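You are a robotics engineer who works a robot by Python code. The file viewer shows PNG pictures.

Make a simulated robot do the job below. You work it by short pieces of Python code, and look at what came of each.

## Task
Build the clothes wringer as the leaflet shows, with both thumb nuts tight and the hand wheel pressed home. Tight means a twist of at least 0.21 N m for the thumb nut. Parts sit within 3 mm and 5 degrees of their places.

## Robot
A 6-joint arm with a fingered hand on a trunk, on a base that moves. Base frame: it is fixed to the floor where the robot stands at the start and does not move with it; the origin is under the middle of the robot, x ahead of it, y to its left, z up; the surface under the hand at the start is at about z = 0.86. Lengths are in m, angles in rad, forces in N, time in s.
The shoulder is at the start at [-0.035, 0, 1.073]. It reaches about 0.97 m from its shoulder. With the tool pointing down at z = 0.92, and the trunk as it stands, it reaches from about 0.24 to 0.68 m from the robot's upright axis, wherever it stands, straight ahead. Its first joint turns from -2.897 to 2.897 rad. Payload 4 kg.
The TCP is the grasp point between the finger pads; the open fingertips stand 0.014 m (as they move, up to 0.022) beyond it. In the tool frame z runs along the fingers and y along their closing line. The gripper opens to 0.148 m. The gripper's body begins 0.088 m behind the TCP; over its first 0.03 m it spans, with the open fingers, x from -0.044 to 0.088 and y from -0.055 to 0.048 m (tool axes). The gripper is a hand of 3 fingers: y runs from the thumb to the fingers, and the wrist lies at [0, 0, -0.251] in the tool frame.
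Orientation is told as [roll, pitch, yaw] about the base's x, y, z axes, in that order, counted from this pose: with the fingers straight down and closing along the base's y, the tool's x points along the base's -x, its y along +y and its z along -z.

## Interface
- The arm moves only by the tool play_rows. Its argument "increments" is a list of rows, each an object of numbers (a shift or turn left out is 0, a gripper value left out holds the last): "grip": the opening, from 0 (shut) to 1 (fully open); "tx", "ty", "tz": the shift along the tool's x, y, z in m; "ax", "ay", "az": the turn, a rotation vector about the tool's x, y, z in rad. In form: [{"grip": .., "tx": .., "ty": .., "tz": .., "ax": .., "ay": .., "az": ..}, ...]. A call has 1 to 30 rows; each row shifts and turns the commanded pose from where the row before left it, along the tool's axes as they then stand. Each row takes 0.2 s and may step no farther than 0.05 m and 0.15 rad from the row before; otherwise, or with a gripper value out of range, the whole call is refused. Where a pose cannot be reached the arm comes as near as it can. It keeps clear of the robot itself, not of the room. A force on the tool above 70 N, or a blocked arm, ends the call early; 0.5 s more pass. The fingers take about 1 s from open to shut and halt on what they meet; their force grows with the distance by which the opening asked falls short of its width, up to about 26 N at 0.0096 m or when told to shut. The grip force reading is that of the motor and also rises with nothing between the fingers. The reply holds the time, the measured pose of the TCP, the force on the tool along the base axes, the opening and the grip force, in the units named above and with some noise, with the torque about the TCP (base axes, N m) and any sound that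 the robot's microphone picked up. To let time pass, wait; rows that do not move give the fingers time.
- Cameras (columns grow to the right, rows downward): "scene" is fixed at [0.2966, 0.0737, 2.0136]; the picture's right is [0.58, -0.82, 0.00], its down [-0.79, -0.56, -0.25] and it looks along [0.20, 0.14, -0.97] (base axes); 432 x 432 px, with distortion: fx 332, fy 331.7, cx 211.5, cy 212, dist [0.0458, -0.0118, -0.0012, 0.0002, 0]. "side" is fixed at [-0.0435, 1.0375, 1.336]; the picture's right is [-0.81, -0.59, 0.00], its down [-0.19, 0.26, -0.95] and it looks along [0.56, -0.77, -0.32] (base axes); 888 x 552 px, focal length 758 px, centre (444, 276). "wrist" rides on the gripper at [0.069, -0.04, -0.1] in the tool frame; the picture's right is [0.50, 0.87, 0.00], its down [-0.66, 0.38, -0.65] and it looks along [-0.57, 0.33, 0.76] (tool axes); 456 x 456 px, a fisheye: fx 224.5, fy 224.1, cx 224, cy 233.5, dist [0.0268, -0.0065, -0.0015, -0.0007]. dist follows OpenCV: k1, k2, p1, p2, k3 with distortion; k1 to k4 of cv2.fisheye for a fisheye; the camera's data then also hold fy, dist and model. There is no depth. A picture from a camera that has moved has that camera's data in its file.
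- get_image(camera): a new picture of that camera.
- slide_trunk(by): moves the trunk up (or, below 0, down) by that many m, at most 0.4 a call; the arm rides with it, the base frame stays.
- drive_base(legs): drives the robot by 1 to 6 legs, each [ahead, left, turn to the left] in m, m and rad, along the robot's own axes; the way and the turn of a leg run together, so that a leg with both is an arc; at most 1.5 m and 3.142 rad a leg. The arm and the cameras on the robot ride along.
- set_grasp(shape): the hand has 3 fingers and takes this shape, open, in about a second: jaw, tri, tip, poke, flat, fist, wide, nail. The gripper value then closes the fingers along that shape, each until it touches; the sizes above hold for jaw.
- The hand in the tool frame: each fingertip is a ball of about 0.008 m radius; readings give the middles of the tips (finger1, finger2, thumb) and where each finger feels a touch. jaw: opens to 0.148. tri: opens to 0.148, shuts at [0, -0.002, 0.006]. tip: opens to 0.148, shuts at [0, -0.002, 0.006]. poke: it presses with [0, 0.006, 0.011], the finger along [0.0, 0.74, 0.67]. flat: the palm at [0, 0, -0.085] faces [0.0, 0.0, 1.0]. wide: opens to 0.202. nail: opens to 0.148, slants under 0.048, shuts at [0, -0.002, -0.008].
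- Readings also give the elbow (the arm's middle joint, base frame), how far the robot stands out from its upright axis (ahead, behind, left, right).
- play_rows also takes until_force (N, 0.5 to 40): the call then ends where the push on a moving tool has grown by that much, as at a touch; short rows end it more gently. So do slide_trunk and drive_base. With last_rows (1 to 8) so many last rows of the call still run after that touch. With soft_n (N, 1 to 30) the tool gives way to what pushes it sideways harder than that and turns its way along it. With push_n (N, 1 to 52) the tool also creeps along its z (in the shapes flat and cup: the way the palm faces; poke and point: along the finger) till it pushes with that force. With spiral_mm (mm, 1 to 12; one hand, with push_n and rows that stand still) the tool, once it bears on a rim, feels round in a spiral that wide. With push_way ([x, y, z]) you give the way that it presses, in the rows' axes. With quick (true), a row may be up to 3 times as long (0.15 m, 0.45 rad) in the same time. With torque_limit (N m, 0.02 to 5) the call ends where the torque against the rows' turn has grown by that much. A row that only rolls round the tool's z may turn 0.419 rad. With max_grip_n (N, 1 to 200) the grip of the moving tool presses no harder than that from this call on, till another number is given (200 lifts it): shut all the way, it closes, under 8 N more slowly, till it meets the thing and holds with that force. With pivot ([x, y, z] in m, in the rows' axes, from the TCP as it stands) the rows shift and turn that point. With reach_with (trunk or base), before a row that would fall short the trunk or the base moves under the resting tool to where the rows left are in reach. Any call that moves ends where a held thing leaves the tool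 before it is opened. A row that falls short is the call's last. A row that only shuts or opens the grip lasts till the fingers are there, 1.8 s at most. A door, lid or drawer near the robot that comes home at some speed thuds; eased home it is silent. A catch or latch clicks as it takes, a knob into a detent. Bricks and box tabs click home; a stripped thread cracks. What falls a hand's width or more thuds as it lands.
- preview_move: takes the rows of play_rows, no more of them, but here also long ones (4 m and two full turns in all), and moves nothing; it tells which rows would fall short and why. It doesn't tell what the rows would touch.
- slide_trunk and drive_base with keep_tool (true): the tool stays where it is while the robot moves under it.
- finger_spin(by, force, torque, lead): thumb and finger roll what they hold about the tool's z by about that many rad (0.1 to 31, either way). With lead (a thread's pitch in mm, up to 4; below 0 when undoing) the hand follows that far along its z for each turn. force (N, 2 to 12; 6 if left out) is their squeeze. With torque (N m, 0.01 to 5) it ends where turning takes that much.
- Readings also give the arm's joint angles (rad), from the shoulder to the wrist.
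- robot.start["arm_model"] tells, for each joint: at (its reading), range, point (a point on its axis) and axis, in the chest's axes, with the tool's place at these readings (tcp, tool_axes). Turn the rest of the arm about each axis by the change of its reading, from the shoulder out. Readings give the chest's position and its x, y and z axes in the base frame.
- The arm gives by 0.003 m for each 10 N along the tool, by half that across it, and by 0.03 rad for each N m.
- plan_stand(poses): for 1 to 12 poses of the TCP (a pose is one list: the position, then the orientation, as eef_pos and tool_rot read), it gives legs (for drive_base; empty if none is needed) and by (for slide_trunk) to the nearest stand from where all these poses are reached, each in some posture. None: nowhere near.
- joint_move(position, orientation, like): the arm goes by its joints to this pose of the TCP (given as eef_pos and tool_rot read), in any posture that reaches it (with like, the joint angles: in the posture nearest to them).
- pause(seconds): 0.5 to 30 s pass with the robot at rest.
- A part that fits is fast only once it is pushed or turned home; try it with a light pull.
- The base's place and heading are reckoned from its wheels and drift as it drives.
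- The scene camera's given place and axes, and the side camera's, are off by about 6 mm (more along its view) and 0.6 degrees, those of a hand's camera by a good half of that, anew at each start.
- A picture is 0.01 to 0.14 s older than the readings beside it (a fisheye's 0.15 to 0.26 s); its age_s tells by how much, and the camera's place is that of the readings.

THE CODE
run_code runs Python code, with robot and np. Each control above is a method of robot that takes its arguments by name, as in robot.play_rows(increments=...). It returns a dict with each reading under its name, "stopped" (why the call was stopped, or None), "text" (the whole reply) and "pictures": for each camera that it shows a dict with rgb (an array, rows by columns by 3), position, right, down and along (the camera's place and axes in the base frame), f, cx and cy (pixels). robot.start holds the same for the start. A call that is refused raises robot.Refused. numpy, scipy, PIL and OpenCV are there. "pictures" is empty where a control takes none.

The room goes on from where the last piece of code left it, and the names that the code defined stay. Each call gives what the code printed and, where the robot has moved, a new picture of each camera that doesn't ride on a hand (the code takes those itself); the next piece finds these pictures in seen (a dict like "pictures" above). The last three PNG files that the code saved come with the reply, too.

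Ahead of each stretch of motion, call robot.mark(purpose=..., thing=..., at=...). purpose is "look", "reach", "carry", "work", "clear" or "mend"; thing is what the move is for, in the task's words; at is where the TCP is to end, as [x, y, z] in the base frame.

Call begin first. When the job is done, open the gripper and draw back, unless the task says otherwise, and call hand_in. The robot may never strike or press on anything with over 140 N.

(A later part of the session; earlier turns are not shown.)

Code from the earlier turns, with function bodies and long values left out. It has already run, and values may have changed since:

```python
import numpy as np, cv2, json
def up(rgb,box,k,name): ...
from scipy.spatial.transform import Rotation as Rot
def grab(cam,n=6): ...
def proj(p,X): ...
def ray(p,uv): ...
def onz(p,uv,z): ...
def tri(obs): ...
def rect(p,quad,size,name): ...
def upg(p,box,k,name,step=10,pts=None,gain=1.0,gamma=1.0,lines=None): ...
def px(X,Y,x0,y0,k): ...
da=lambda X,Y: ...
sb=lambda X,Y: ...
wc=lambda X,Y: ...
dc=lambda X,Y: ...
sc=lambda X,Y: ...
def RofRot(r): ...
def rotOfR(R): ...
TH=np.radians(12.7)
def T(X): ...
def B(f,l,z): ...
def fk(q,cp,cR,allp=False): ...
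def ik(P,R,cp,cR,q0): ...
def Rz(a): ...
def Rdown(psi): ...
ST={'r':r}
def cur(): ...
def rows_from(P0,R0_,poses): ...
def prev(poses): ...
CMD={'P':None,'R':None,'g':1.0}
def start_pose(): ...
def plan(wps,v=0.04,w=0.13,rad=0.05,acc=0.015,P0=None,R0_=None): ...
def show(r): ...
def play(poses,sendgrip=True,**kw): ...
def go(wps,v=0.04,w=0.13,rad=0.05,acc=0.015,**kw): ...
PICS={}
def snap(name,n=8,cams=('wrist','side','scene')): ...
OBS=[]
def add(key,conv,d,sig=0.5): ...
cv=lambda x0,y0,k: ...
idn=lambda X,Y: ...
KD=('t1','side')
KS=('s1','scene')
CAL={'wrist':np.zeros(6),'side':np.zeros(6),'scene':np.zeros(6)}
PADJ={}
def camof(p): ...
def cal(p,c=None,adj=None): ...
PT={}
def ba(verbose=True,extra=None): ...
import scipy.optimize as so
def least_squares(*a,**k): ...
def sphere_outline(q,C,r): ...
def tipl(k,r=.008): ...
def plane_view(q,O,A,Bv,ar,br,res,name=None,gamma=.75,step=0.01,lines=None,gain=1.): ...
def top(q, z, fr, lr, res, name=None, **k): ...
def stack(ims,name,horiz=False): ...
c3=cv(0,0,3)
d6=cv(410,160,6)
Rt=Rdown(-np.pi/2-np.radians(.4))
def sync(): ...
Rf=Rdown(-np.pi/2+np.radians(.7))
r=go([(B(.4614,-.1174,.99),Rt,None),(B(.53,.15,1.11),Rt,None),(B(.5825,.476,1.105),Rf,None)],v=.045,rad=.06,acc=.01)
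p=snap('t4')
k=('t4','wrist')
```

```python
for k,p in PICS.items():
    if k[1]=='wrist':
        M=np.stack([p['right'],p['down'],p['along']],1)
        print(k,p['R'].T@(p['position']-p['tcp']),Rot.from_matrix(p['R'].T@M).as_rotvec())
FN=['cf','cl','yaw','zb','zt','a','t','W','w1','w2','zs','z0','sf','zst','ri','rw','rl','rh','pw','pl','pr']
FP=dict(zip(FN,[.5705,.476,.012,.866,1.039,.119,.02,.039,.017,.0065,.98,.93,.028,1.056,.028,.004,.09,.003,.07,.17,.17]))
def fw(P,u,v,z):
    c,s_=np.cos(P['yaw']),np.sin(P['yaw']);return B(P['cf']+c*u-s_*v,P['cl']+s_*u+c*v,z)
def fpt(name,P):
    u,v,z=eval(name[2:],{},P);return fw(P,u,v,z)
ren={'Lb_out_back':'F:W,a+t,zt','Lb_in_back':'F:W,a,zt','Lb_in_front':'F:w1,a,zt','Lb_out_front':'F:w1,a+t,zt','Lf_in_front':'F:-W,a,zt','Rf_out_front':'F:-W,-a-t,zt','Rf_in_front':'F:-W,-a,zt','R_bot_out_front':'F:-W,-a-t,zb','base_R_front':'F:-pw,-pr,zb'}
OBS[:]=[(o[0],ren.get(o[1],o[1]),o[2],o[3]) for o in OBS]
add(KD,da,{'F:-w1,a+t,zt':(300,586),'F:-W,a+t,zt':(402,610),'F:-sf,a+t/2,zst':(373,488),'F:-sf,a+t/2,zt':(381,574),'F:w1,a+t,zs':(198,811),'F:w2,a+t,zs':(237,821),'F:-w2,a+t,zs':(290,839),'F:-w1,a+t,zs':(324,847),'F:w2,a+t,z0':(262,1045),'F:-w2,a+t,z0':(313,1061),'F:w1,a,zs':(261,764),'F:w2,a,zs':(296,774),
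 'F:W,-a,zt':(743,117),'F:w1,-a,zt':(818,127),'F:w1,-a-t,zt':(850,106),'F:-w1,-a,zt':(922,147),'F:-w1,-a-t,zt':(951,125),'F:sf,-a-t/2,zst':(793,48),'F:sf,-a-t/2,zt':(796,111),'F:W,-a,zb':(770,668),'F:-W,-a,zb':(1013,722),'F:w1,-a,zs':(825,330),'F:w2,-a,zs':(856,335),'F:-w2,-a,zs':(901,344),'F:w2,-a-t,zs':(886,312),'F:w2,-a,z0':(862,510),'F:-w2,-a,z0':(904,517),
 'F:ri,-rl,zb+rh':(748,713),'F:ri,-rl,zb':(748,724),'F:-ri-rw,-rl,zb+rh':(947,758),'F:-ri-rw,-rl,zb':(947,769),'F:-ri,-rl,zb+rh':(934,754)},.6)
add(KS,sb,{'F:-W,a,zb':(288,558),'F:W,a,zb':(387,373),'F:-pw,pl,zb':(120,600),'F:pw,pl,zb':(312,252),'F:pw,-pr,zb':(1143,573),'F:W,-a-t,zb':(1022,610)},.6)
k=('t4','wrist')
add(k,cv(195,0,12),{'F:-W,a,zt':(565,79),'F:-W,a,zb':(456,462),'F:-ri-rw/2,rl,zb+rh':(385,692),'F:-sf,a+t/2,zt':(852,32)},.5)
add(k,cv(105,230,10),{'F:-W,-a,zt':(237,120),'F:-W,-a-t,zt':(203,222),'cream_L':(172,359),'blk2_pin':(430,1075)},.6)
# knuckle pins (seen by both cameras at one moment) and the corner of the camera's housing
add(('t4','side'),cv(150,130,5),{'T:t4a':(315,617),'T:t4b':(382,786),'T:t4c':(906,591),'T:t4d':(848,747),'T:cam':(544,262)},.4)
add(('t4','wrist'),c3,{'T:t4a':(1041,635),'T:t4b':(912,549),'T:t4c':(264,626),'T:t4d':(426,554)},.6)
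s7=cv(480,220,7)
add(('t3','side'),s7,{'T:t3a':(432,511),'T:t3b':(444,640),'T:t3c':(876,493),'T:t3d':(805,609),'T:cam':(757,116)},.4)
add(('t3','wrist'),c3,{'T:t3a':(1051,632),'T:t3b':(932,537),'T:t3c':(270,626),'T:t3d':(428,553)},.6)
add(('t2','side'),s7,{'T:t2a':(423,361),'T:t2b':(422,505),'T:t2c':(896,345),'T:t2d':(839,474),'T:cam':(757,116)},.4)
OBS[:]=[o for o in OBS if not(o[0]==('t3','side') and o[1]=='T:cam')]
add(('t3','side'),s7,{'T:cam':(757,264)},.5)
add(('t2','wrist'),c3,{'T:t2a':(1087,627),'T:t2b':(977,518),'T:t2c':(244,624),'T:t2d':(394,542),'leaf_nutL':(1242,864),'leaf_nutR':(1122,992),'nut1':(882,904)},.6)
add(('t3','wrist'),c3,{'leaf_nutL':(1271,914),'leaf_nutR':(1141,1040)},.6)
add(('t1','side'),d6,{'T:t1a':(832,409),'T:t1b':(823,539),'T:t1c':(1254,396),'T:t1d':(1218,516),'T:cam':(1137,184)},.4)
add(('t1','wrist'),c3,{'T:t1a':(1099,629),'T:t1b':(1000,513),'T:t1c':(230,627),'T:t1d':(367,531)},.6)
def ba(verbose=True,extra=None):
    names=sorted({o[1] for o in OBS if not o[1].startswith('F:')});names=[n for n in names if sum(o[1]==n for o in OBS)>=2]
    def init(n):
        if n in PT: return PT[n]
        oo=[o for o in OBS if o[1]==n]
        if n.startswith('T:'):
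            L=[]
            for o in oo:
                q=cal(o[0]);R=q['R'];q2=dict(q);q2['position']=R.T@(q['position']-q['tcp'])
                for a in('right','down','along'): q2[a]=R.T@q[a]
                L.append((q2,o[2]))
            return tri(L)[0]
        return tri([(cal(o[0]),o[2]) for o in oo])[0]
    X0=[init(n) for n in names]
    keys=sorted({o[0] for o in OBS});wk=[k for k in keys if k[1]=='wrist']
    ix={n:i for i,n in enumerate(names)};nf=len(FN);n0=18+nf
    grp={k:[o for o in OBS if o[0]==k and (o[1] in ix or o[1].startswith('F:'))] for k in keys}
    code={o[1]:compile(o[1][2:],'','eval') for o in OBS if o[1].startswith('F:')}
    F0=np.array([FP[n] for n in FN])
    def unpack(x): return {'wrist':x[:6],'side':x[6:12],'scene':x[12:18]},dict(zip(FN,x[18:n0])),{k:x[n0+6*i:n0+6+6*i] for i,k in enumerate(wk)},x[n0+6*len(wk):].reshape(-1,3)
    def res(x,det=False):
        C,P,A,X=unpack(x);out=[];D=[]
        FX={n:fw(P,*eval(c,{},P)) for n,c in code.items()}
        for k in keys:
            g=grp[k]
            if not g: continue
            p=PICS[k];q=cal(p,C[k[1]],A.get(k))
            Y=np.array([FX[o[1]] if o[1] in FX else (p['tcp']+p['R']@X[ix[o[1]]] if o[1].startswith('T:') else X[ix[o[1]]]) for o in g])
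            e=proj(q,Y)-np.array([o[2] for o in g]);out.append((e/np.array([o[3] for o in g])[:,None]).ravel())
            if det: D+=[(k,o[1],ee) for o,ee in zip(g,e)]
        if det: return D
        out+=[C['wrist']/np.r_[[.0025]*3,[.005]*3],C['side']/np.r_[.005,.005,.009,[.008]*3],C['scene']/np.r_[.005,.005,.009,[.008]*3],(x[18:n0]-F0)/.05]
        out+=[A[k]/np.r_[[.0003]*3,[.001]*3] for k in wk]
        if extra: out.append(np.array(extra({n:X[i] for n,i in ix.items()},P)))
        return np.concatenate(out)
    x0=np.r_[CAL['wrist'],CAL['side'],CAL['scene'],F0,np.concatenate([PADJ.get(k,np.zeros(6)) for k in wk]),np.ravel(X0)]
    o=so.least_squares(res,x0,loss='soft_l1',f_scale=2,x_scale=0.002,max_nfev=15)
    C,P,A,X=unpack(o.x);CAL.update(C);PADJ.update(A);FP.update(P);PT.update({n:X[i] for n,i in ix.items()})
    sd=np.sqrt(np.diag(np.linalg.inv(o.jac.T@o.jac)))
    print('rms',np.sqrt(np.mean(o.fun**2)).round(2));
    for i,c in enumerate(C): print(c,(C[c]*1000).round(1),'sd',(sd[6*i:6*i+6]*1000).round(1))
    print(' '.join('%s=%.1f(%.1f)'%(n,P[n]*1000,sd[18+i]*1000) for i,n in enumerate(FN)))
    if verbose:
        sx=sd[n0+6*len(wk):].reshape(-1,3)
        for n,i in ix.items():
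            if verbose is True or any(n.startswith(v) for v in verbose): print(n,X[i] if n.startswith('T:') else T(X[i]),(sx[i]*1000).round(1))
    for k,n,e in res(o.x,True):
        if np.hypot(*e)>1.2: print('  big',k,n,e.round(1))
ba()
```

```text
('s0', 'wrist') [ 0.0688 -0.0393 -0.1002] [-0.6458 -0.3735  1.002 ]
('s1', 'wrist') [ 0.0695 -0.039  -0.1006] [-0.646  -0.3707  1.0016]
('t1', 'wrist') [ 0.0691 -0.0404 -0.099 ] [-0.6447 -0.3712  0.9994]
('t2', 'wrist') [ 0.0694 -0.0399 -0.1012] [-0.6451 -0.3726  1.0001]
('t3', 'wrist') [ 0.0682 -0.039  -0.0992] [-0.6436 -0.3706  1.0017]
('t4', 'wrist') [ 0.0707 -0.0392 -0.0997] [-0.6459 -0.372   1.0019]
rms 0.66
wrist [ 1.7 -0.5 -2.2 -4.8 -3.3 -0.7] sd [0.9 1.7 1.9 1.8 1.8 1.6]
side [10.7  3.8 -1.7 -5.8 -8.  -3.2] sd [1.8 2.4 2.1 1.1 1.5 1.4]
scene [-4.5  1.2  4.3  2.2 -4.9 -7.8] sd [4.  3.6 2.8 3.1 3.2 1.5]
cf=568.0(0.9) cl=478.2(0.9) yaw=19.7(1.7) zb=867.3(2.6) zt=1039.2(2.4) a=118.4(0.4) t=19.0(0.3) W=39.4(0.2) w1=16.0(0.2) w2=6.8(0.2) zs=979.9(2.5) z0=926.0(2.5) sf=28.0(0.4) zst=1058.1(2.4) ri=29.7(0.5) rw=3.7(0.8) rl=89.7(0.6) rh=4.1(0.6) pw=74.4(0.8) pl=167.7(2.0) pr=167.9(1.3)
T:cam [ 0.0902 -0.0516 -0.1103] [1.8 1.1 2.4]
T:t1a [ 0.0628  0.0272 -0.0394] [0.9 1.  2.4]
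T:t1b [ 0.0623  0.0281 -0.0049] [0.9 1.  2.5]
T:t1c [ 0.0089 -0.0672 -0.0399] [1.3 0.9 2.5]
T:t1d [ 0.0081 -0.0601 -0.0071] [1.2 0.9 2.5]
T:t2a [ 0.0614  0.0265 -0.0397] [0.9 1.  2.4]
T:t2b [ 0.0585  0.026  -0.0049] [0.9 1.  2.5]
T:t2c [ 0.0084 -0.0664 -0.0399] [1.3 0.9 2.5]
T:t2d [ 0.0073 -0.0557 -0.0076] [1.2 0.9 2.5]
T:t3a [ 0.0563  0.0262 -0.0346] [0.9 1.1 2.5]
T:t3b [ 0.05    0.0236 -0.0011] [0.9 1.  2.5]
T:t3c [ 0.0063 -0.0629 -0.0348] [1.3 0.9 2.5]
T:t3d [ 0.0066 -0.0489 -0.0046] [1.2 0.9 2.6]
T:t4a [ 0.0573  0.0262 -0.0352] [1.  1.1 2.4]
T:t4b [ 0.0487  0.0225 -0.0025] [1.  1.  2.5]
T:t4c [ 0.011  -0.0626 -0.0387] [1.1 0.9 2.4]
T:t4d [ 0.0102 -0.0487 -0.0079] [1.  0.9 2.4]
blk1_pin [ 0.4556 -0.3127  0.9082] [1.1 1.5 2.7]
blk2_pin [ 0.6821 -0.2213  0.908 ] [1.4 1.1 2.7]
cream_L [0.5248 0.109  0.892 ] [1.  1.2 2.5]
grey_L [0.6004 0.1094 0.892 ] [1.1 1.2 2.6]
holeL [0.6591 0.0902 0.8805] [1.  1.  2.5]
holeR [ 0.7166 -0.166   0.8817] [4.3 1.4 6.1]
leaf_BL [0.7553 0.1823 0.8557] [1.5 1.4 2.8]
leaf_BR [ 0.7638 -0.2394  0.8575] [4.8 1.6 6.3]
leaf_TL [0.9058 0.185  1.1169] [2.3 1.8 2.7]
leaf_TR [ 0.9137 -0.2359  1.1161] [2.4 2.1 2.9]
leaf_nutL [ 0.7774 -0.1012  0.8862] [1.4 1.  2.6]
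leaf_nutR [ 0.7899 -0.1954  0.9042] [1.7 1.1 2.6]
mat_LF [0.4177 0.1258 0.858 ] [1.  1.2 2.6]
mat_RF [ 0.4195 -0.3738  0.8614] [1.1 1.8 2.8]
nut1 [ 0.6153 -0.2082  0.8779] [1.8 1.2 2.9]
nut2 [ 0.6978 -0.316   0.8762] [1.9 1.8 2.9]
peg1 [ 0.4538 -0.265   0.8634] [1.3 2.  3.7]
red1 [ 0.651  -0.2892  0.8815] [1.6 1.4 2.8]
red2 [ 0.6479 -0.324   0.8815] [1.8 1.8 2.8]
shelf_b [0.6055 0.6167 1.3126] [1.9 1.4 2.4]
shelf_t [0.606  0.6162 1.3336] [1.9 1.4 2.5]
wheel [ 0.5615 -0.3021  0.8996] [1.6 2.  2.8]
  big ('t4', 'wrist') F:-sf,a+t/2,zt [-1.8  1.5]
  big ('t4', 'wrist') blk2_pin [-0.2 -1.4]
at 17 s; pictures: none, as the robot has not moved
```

```python
L=[robot.get_image(camera='wrist')['pictures']['wrist'] for i in range(8)]
for p in L: print(p['position'],p['along'],p['right'],p['age_s'])
print(ST['r']['eef_pos'],ST['r']['tool_rot'])
print(robot.get_image(camera='wrist')['taken'])
```

```text
[0.4078 0.651  1.2052] [ 0.4494 -0.4726 -0.7581] [0.7285 0.6851 0.0048] 0.235
[0.4078 0.651  1.2052] [ 0.4494 -0.4726 -0.7581] [0.7285 0.6851 0.0048] 0.235
[0.4078 0.651  1.2052] [ 0.4494 -0.4726 -0.7581] [0.7285 0.6851 0.0048] 0.235
[0.4078 0.651  1.2052] [ 0.4494 -0.4726 -0.7581] [0.7285 0.6851 0.0048] 0.235
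[0.4078 0.651  1.2052] [ 0.4494 -0.4726 -0.7581] [0.7285 0.6851 0.0048] 0.235
[0.4078 0.651  1.2052] [ 0.4494 -0.4726 -0.7581] [0.7285 0.6851 0.0048] 0.235
[0.4078 0.651  1.2052] [ 0.4494 -0.4726 -0.7581] [0.7285 0.6851 0.0048] 0.235
[0.4078 0.651  1.2052] [ 0.4494 -0.4726 -0.7581] [0.7285 0.6851 0.0048] 0.235
[0.4623, 0.5916, 1.1053] [0.002, 0.004, -1.339]
at 17 s; pictures: none, as the robot has not moved
```

```python
print([np.abs(L[0]['rgb'].astype(int)-p['rgb']).mean().round(2) for p in L])
MP=np.array([0.0693,-0.04,-0.1])
MR=Rot.from_matrix([PICS[k]['R'].T@np.stack([PICS[k][a] for a in('right','down','along')],1) for k in PICS if k[1]=='wrist']).mean().as_matrix()
print(MR.T)
al=np.array([-np.cos(np.pi/6)*.08,.04,0.]);ang=np.arctan2(np.hypot(MR[0,2],MR[1,2]),MR[2,2]);print(np.degrees(ang))
h=al/np.linalg.norm(al);along=h*np.sin(ang)+np.array([0,0,np.cos(ang)]);right=np.array([.5,np.cos(np.pi/6),0]);MR=np.stack([right,np.cross(along,right),along],1)
POSE={};PADJ.clear()
def setpose(name):
    p=PICS[name,'wrist'];M=np.stack([p['right'],p['down'],p['along']],1)
    Rc=Rot.from_matrix(M@MR.T);R=Rot.from_matrix([Rc.as_matrix(),p['R']]).mean().as_matrix()
    POSE[name]=((np.array(p['position'])-Rc.as_matrix()@MP+p['tcp'])/2,R)
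for k in list(PICS):
    if k[1]=='wrist': setpose(k[0])
def tool(name,adj=None):
    P,R=POSE[name]
    if adj is None: adj=PADJ.get(name,np.zeros(6))
    return P+R@adj[:3],R@Rot.from_rotvec(adj[3:]).as_matrix()
def cal(k,c=None,adj=None):
    p=PICS[k];q=dict(p)
    if c is None: c=CAL[k[1]]
    q['tcp'],q['R']=tool(k[0],adj)
    if k[1]=='wrist': pos=q['tcp']+q['R']@MP;M=q['R']@MR
    else:
        pos=np.array(p['position']);M=np.stack([p['right'],p['down'],p['along']],1);U,_,Vt=np.linalg.svd(M);M=U@Vt
    q['position']=pos+M@c[:3];M=M@Rot.from_rotvec(c[3:]).as_matrix()
    q['right'],q['down'],q['along']=M.T;return q
def snap(name,n=6,cams=('wrist','side','scene')):
    for c in cams:
        p=grab(c,n);p['tcp']=np.array(ST['r']['eef_pos']);p['R']=RofRot(ST['r']['tool_rot']);p['tips']=np.array(ST['r']['fingertips']);PICS[name,c]=p
    setpose(name);P,R=POSE[name];print(name,'pose',T(P),np.degrees(rotOfR(Rz(-TH)@R)).round(2))
    return PICS[name,cams[0]]
from scipy.sparse import lil_matrix
def ba(verbose=True,extra=None):
    names=sorted({o[1] for o in OBS if not o[1].startswith('F:')});names=[n for n in names if sum(o[1]==n for o in OBS)>=2]
    def init(n):
        if n in PT: return PT[n]
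        oo=[o for o in OBS if o[1]==n]
        if n.startswith('T:'):
            L=[]
            for o in oo:
                q=cal(o[0]);R=q['R'];q2=dict(q);q2['position']=R.T@(q['position']-q['tcp'])
                for a in('right','down','along'): q2[a]=R.T@q[a]
                L.append((q2,o[2]))
            return tri(L)[0]
        return tri([(cal(o[0]),o[2]) for o in oo])[0]
    X0=[init(n) for n in names]
    keys=sorted({o[0] for o in OBS});wk=sorted({k[0] for k in keys})
    ix={n:i for i,n in enumerate(names)};nf=len(FN);n0=18+nf
    grp={k:[o for o in OBS if o[0]==k and (o[1] in ix or o[1].startswith('F:'))] for k in keys}
    code={o[1]:compile(o[1][2:],'','eval') for o in OBS if o[1].startswith('F:')}
    F0=np.array([FP[n] for n in FN])
    def unpack(x): return {'wrist':x[:6],'side':x[6:12],'scene':x[12:18]},dict(zip(FN,x[18:n0])),{k:x[n0+6*i:n0+6+6*i] for i,k in enumerate(wk)},x[n0+6*len(wk):].reshape(-1,3)
    def res(x,det=False):
        C,P,A,X=unpack(x);out=[];D=[]
        FX={n:fw(P,*eval(c,{},P)) for n,c in code.items()}
        for k in keys:
            g=grp[k]
            if not g: continue
            q=cal(k,C[k[1]],A[k[0]])
            Y=np.array([FX[o[1]] if o[1] in FX else (q['tcp']+q['R']@X[ix[o[1]]] if o[1].startswith('T:') else X[ix[o[1]]]) for o in g])
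            e=proj(q,Y)-np.array([o[2] for o in g]);out.append((e/np.array([o[3] for o in g])[:,None]).ravel())
            if det: D+=[(k,o[1],ee) for o,ee in zip(g,e)]
        if det: return D
        out+=[C['wrist']/np.r_[[.0025]*3,[.005]*3],C['side']/np.r_[.006,.006,.009,[.008]*3],C['scene']/np.r_[.006,.006,.009,[.008]*3],(x[18:n0]-F0)/.05]
        out+=[A[k]/np.r_[[.0005]*3,[.0012]*3] for k in wk]
        if extra: out.append(np.array(extra({n:X[i] for n,i in ix.items()},P)))
        return np.concatenate(out)
    x0=np.r_[CAL['wrist'],CAL['side'],CAL['scene'],F0,np.concatenate([PADJ.get(k,np.zeros(6)) for k in wk]),np.ravel(X0)]
    o=so.least_squares(res,x0,loss='soft_l1',f_scale=2,x_scale=0.002,max_nfev=8)
    C,P,A,X=unpack(o.x);CAL.update(C);PADJ.update(A);FP.update(P);PT.update({n:X[i] for n,i in ix.items()})
    sd=np.sqrt(np.diag(np.linalg.inv(o.jac.T@o.jac)))
    print('rms',np.sqrt(np.mean(o.fun**2)).round(2));
    for i,c in enumerate(C): print(c,(C[c]*1000).round(1),'sd',(sd[6*i:6*i+6]*1000).round(1))
    print(' '.join('%s=%.1f(%.1f)'%(n,P[n]*1000,sd[18+i]*1000) for i,n in enumerate(FN)))
    if verbose:
        sx=sd[n0+6*len(wk):].reshape(-1,3)
        for n,i in ix.items():
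            if verbose is True or any(n.startswith(v) for v in verbose): print(n,X[i] if n.startswith('T:') else T(X[i]),(sx[i]*1000).round(1))
    for k,n,e in res(o.x,True):
        if np.hypot(*e)>1.2: print('  big',k,n,e.round(1))
# three-fold symmetry of the hand: pins of finger1 and thumb mirror about the camera's plane
mir=np.array([.5,np.cos(np.pi/6),0])
def extra(X,P):
    o=[X['T:cam']@mir/.0004]
    for t in ('t1','t2'):
        a,c=X['T:%sa'%t],X['T:%sc'%t];o+=list((a-2*(a@mir)*mir-c)/.001)
    return o
OBS[:]=[o for o in OBS if not(o[0]==('t4','wrist') and o[1]=='F:-sf,a+t/2,zt')]
ba(verbose=['T:cam','mat','shelf'],extra=extra)
for n in POSE: print(n,T(tool(n)[0]),PADJ.get(n))
def FX(X):
    t=T(X);c,s_=np.cos(FP['yaw']),np.sin(FP['yaw']);a=t[...,0]-FP['cf'];b=t[...,1]-FP['cl'];return np.stack([c*a+s_*b,-s_*a+c*b,t[...,2]],-1)
def FB(u,v,z): return fw(FP,u,v,z)
def ftop(q,z,ur,vr,res,name=None,**k):
    O=FB(0,0,z);return plane_view(q,O,FB(0,1,z)-O,FB(1,0,z)-O,(max(vr),min(vr)),(max(ur),min(ur)),res,name,**k)
print(FX(tool('t4')[0]))
box=lambda v0,v1,u0,u1:[(v0,u0),(v1,u0),(v1,u1),(v0,u1),(v0,u0)]
ims=[ftop(('t4',c),1.1005,(-.045,.045),(-.14,.14),.0002,lines=[box(-FP['a'],FP['a'],-FP['ri'],FP['ri'])]) for c in ('wrist','side')]
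stack(ims,'a.png')
```

```text
[np.float64(0.0), np.float64(0.84), np.float64(3.81), np.float64(1.74), np.float64(3.62), np.float64(1.83), np.float64(9.34), np.float64(1.11)]
[[ 0.5     0.866  -0.0006]
 [-0.6557  0.3781 -0.6535]
 [-0.5657  0.3272  0.7569]]
40.80698490858114
rms 0.56
wrist [ 2.1 -0.3 -1.9 -4.9 -3.4 -0.4] sd [0.4 1.7 1.9 1.8 1.7 1.7]
side [10.1  4.4  0.3 -5.1 -7.4 -4.1] sd [1.6 2.5 2.2 1.2 1.5 1.5]
scene [-4.7  1.5  5.6  2.2 -4.1 -7.7] sd [4.2 3.8 2.8 3.3 3.4 1.6]
cf=568.3(0.7) cl=477.1(0.9) yaw=20.0(1.8) zb=867.1(2.6) zt=1038.6(2.5) a=118.4(0.4) t=18.9(0.3) W=39.4(0.2) w1=16.0(0.2) w2=6.8(0.2) zs=979.4(2.5) z0=925.6(2.6) sf=28.1(0.4) zst=1057.6(2.5) ri=29.7(0.5) rw=3.7(0.8) rl=90.0(0.6) rh=4.0(0.6) pw=74.4(0.8) pl=167.4(2.0) pr=167.9(1.3)
T:cam [ 0.0866 -0.0504 -0.1095] [1.5 0.9 2.4]
mat_LF [0.4179 0.1251 0.8581] [0.9 1.1 2.6]
mat_RF [ 0.4195 -0.3736  0.8622] [1.1 1.8 2.8]
shelf_b [0.6057 0.616  1.3115] [1.9 1.4 2.5]
shelf_t [0.6062 0.6155 1.3325] [1.9 1.4 2.5]
  big ('t4', 'wrist') blk2_pin [-0.2 -1.4]
s0 [ 0.4161 -0.0754  1.2055] None
s1 [ 0.4165 -0.077   1.2055] [ 0.     -0.      0.0001 -0.0002  0.0003  0.001 ]
t1 [ 0.4525 -0.1196  0.9905] [ 0.0005  0.0004 -0.0003 -0.0011  0.0003 -0.0023]
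t2 [ 0.4617 -0.1153  0.9223] [-0.0004 -0.0001 -0.0003  0.0004  0.0001  0.0005]
t3 [ 0.4615 -0.118   0.8893] [-0.0002 -0.0004  0.0001  0.0002  0.0002  0.    ]
t4 [0.5817 0.4763 1.1049] [ 0.0001  0.0002  0.0003  0.0005 -0.0012  0.0004]
[ 0.0134 -0.001   1.1049]
at 17 s; pictures: a.png
```

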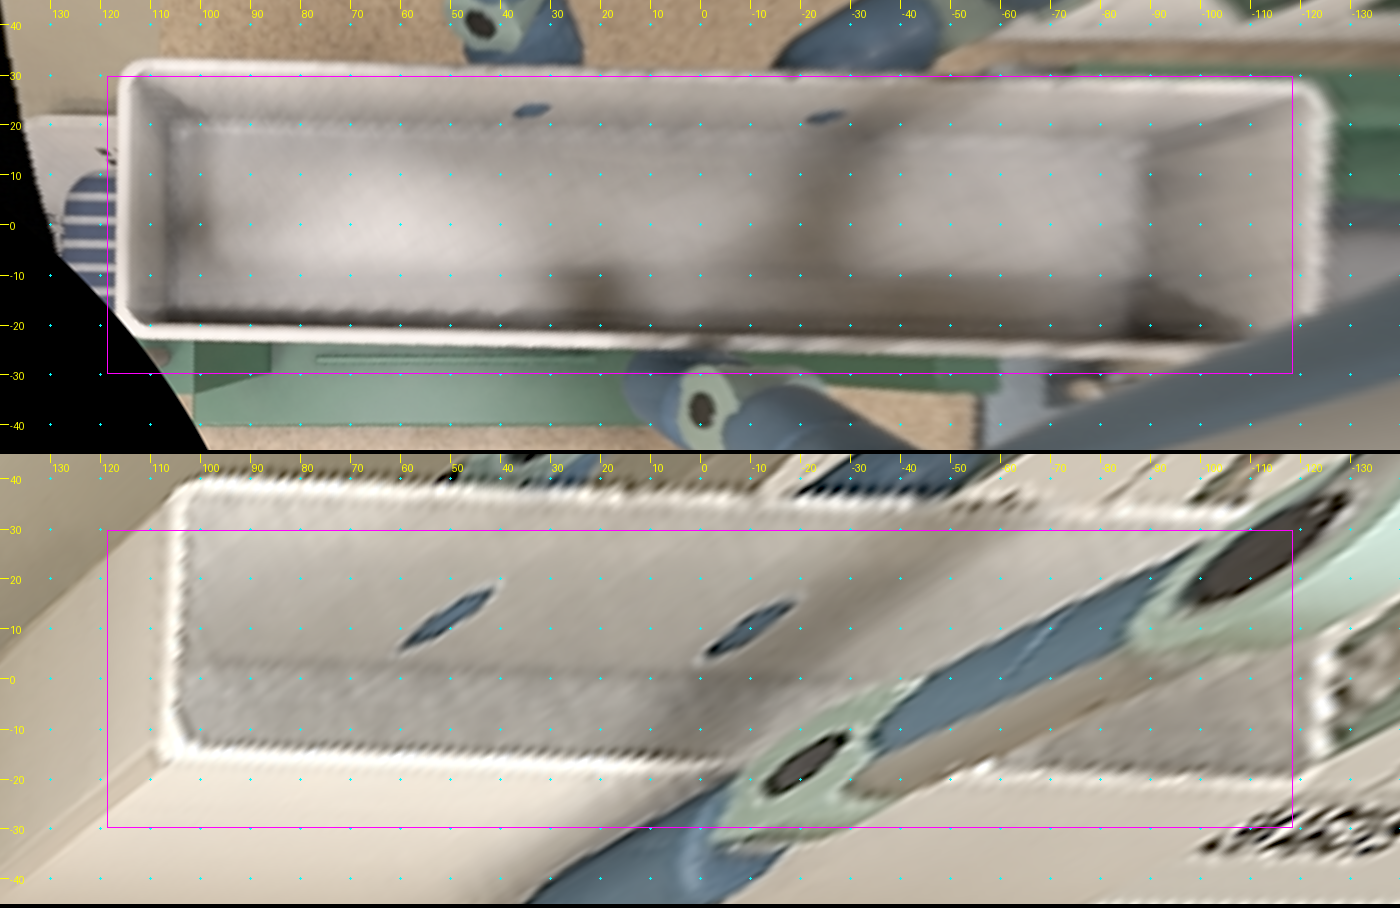

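```python
ims=[ftop(('t4',c),1.1045,(-.045,.045),(-.14,.14),.0002,lines=[box(-FP['a'],FP['a'],-FP['ri'],FP['ri'])]) for c in ('wrist','side')]
ims+=[top(('t3',c),.888,(.41,.49),(.02,-.26),.0002) for c in ('wrist',)]
stack(ims,'a.png')
```

```text
at 17 s; pictures: a.png
```

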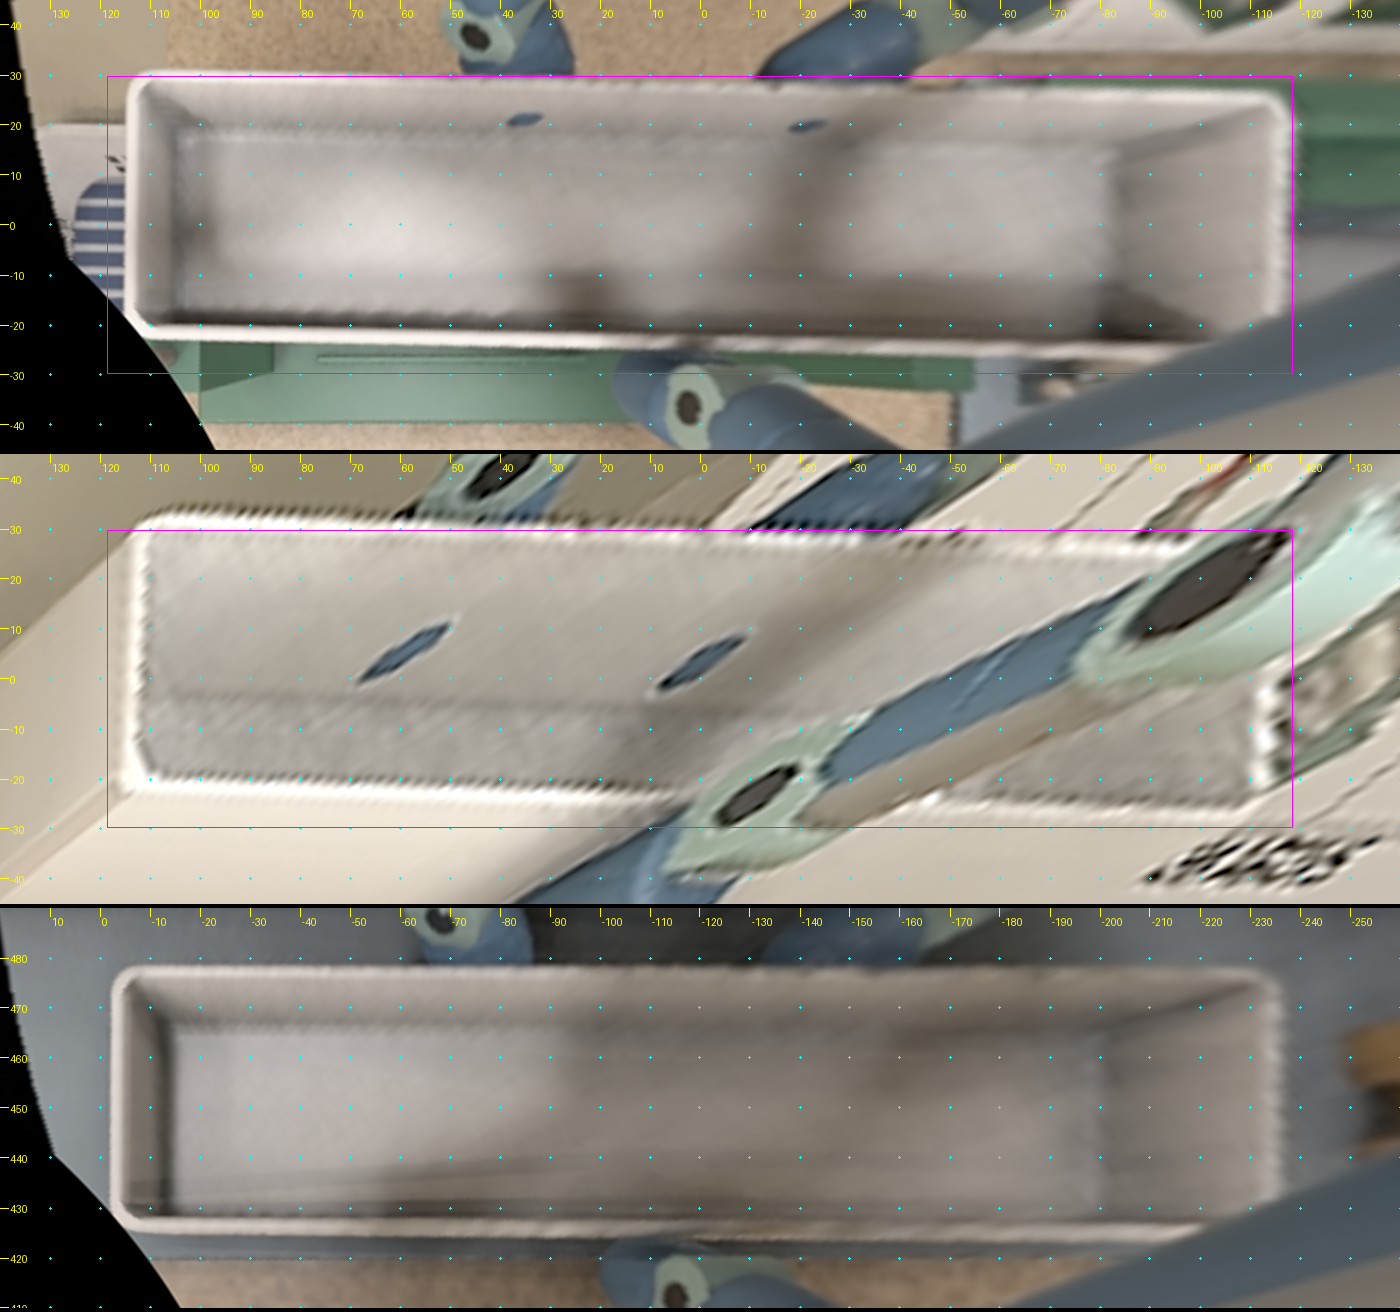

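```python
def from_snap(name): CMD['P'],CMD['R']=tool(name)
from_snap('t4')
Rf=Rz(np.radians(1.0))@tool('t4')[1]
r=go([(FB(.0112,-.0003,1.08),Rf,None),(FB(.0112,-.0003,.912),Rf,None)],v=.022,acc=.005,rad=.01)
p=snap('t5')
upg(p,(0,0,456,456),3,'c.png',step=20,gamma=.8)
def fl(k,segs):
    q=cal(k);return [proj(q,np.array([FB(*np.array(a)*(1-t)+np.array(b)*t) for t in np.linspace(0,1,12)])) for a,b in segs]
def framesegs():
    P=FP;S=[]
    for sg in (1,-1):
        for v in (sg*P['a'],sg*(P['a']+P['t'])):
            pr=[(-P['W'],P['zb']),(-P['W'],P['zt']),(-P['w1'],P['zt']),(-P['w1'],P['zs']),(-P['w2'],P['zs']),(-P['w2'],P['z0']),(P['w2'],P['z0']),(P['w2'],P['zs']),(P['w1'],P['zs']),(P['w1'],P['zt']),(P['W'],P['zt']),(P['W'],P['zb']),(-P['W'],P['zb'])]
            S+=[((a[0],v,a[1]),(b[0],v,b[1])) for a,b in zip(pr,pr[1:])]
        S+=[((sg*P['ri'],-P['rl'],P['zb']+P['rh']),(sg*P['ri'],P['rl'],P['zb']+P['rh']))]
        S+=[((-sg*P['sf'],sg*(P['a']+P['t']/2),P['zt']),(-sg*P['sf'],sg*(P['a']+P['t']/2),P['zst']))]
    return S
upg(PICS['t5','side'],(150,280,450,552),4,'b.png',gamma=.8)
print(FX(tool('t5')[0]))
zz=tool('t5')[0][2]
stack([ftop(('t5',c),zz,(-.045,.045),(-.14,.14),.0002,lines=[box(-FP['a'],FP['a'],-FP['ri'],FP['ri'])]) for c in ('wrist','side')],'a.png')
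```

```text
t 19.8 stopped None TCP(flz) [0.5814 0.4746 0.9106] rot [  0.11   0.11 -88.39] F(flz) [-0.9  0.5  0.1] M [0.022 0.005 0.07 ]
   opening: 0.0669 | grasp_force: 9.9 | fingertips: [[0.0286, 0.0185, 0.0047], [-0.0295, 0.0188, 0.0044], [-0.0003, -0.0448, 0.0048]] | touch: [[0.0289, 0.0137, 0.0044], [-0.0286, 0.013, 0.0051], [-0.0001, -0.0398, 0.0064]] | joint angles: [-0.784, 0.56, 0.0, 1.538, -0.147, 0.925, 0.808] | joints allow a turn about the tool's z of: [2.094, -3.665] | trunk [-0.225, 0.092]
t5 pose [0.5821 0.4747 0.9106] [  0.09   0.17 -88.42]
[ 0.0138 -0.0027  0.9106]
at 20 s; pictures: scene, side, c.png, b.png, a.png
```

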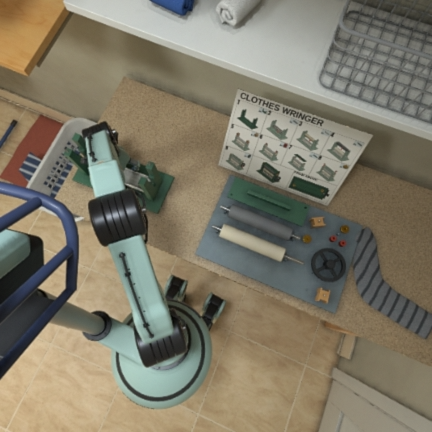

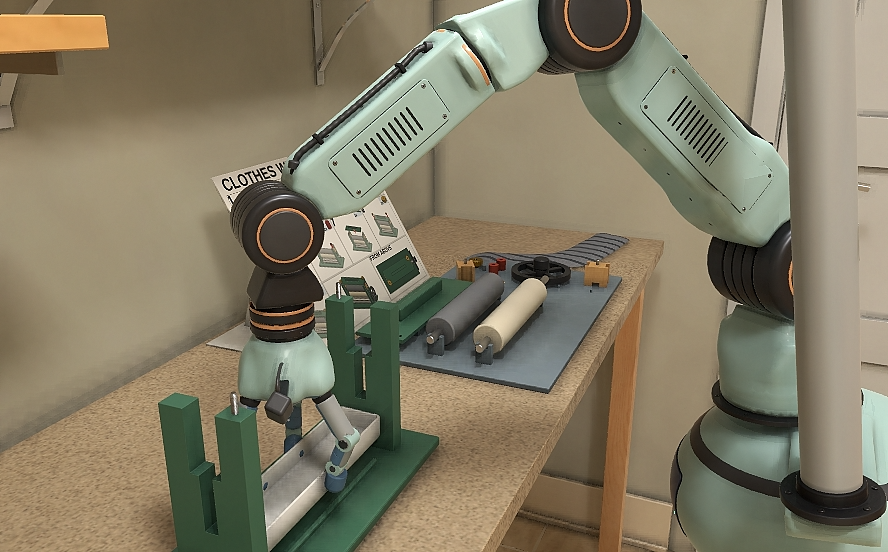

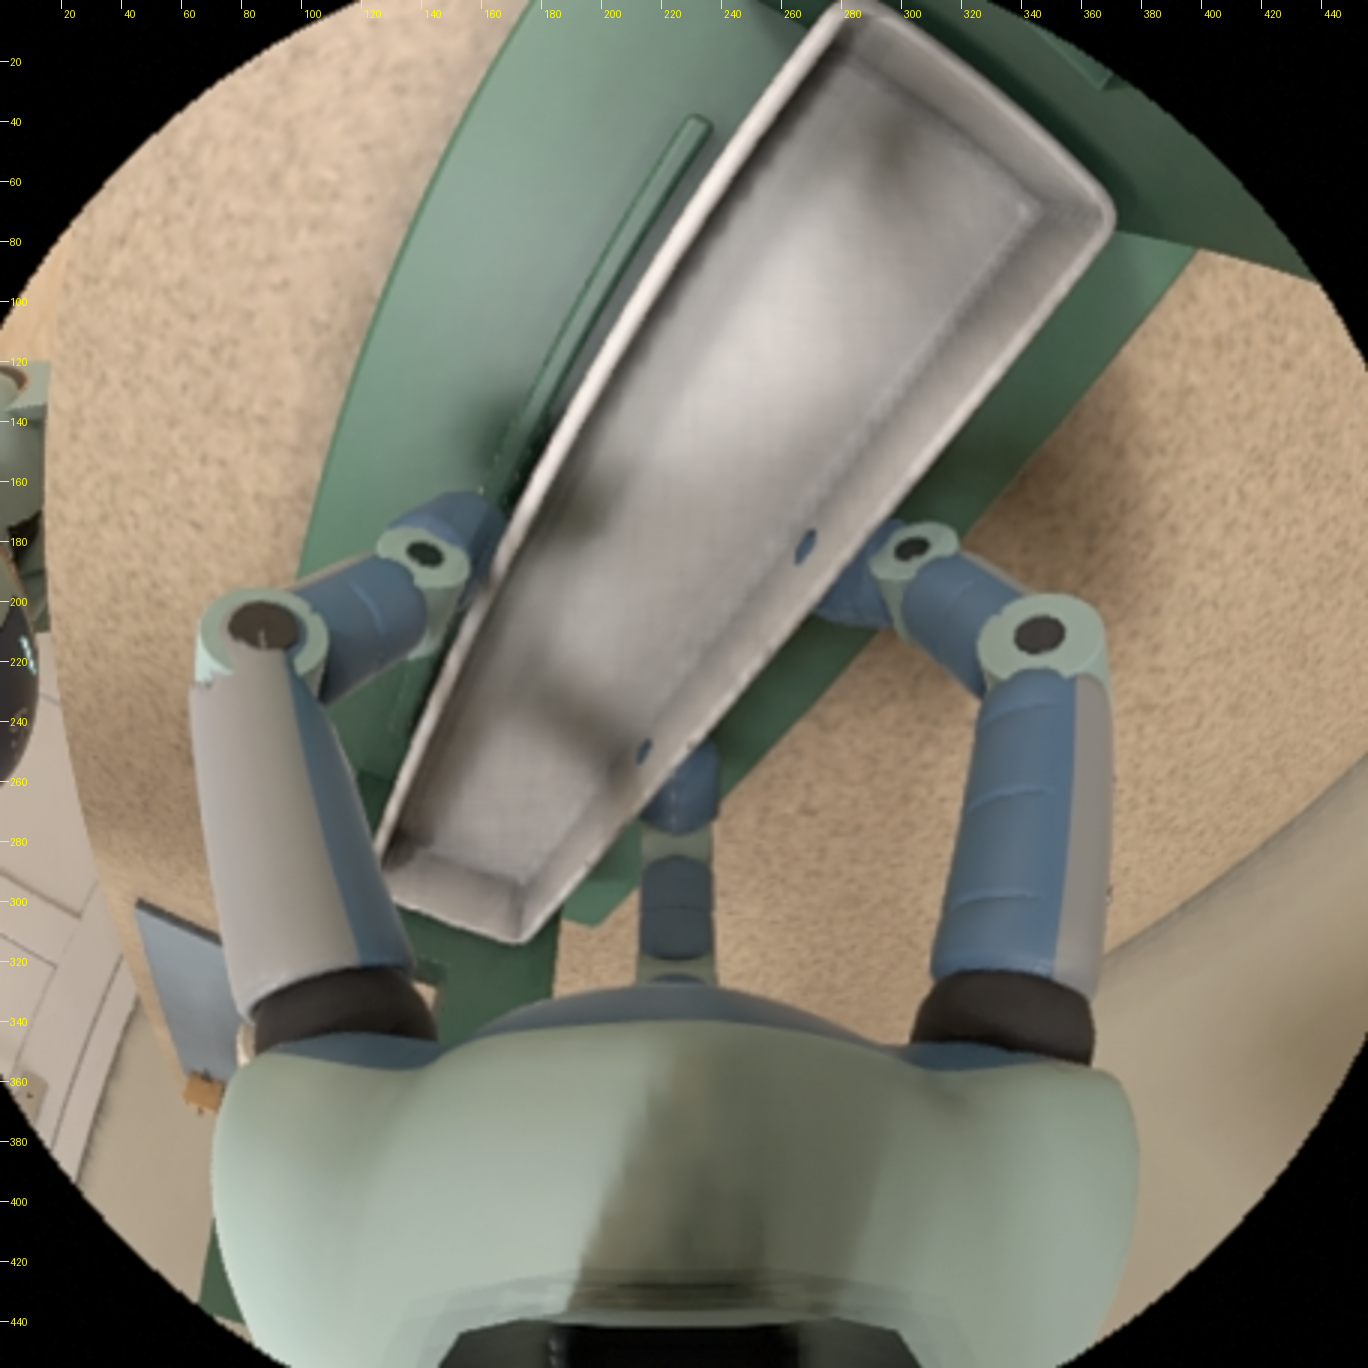

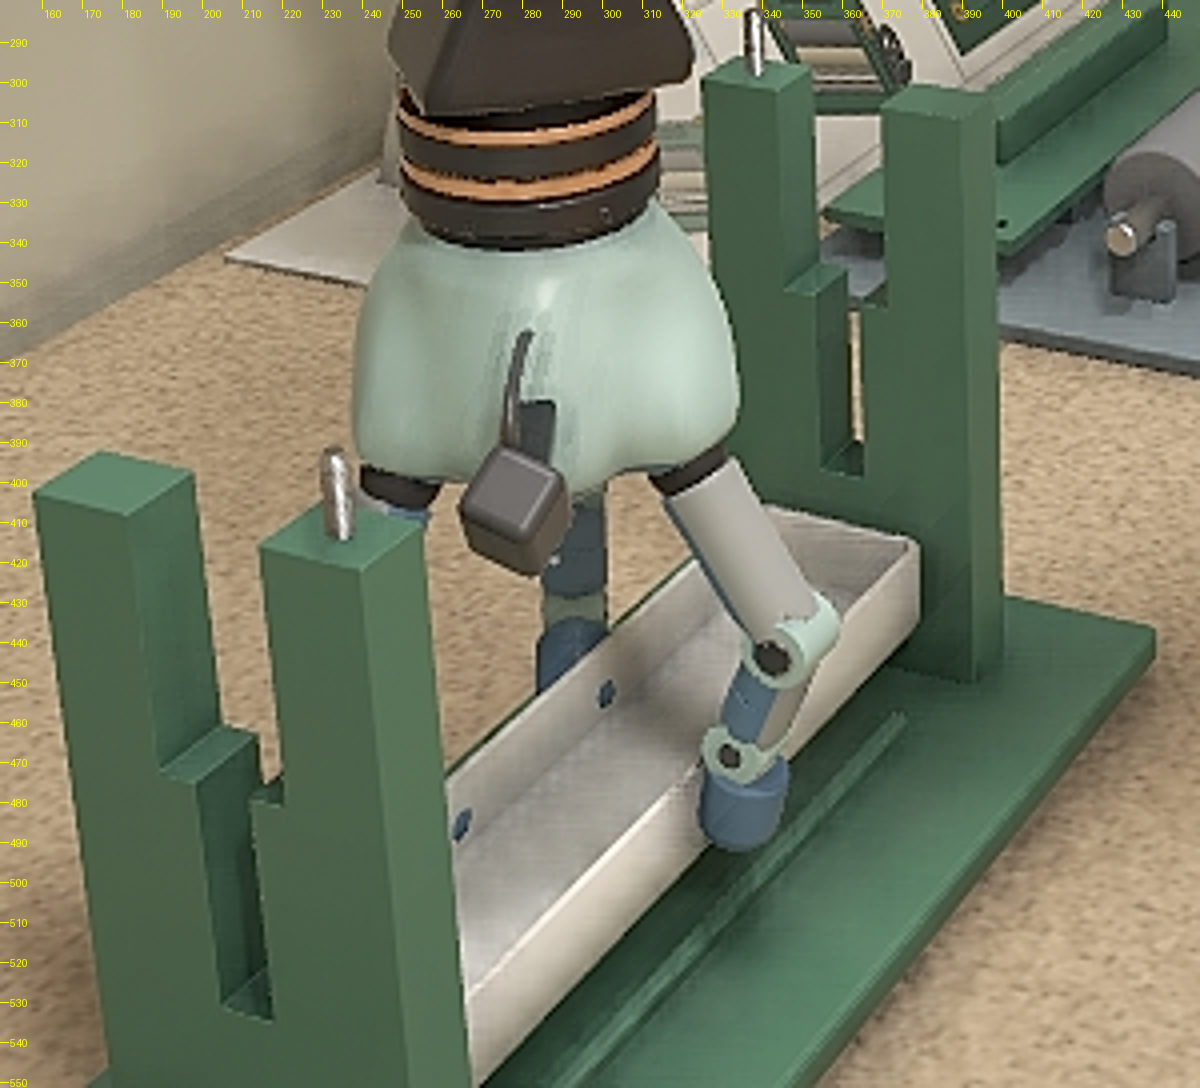

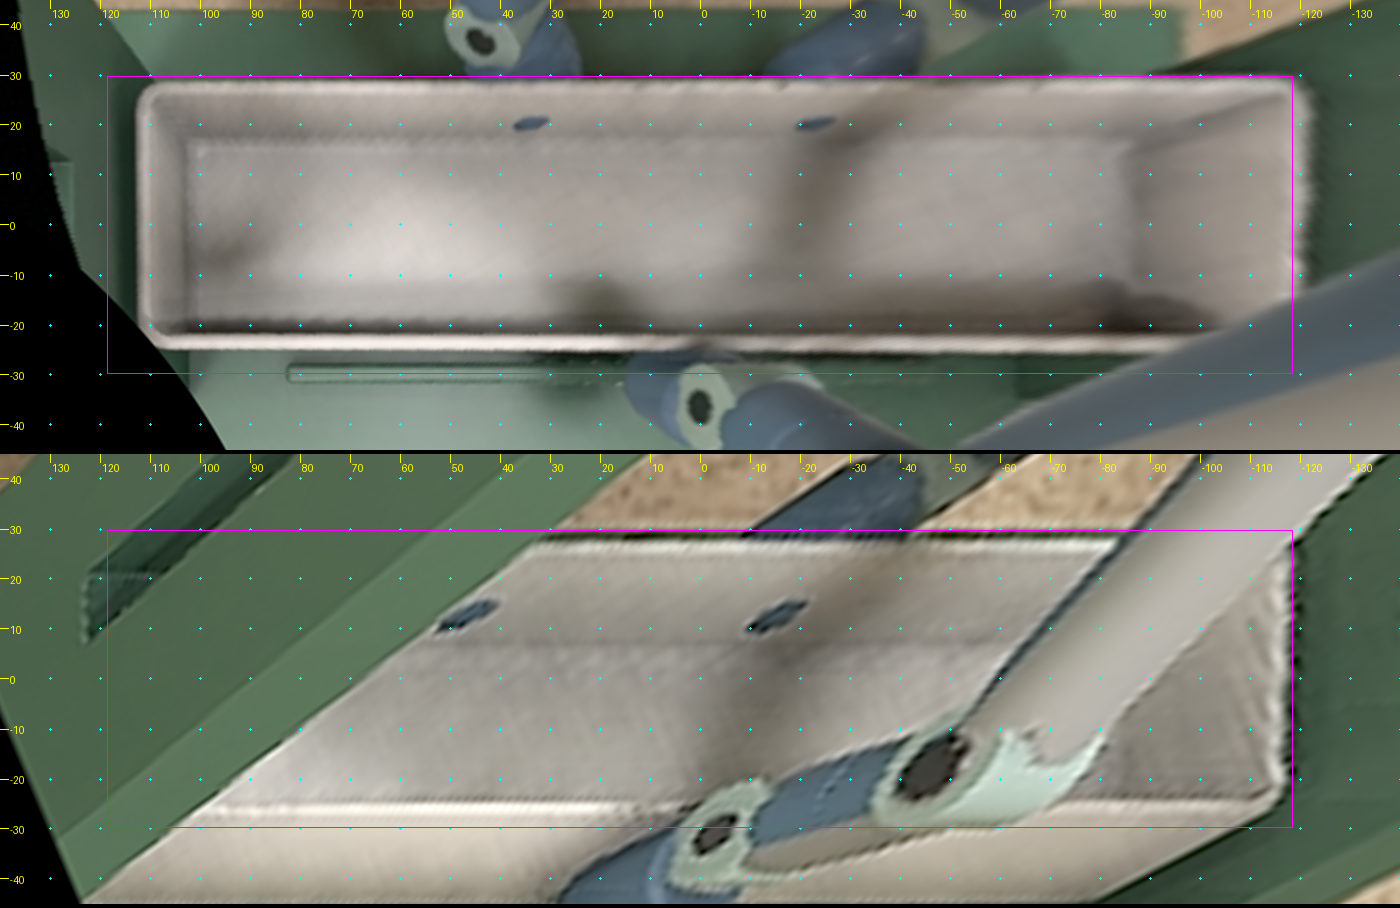

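```python
upg(PICS['t5','wrist'],(200,0,440,110),6,'a.png',gamma=.6,lines=fl(('t5','wrist'),framesegs()))
upg(PICS['t5','wrist'],(30,225,230,375),7,'b.png',gamma=.6,lines=fl(('t5','wrist'),framesegs()))
upg(PICS['t5','side'],(150,270,450,552),5,'c.png',gamma=.8,lines=fl(('t5','side'),framesegs()))
```

```text
at 20 s; pictures: a.png, b.png, c.png
```

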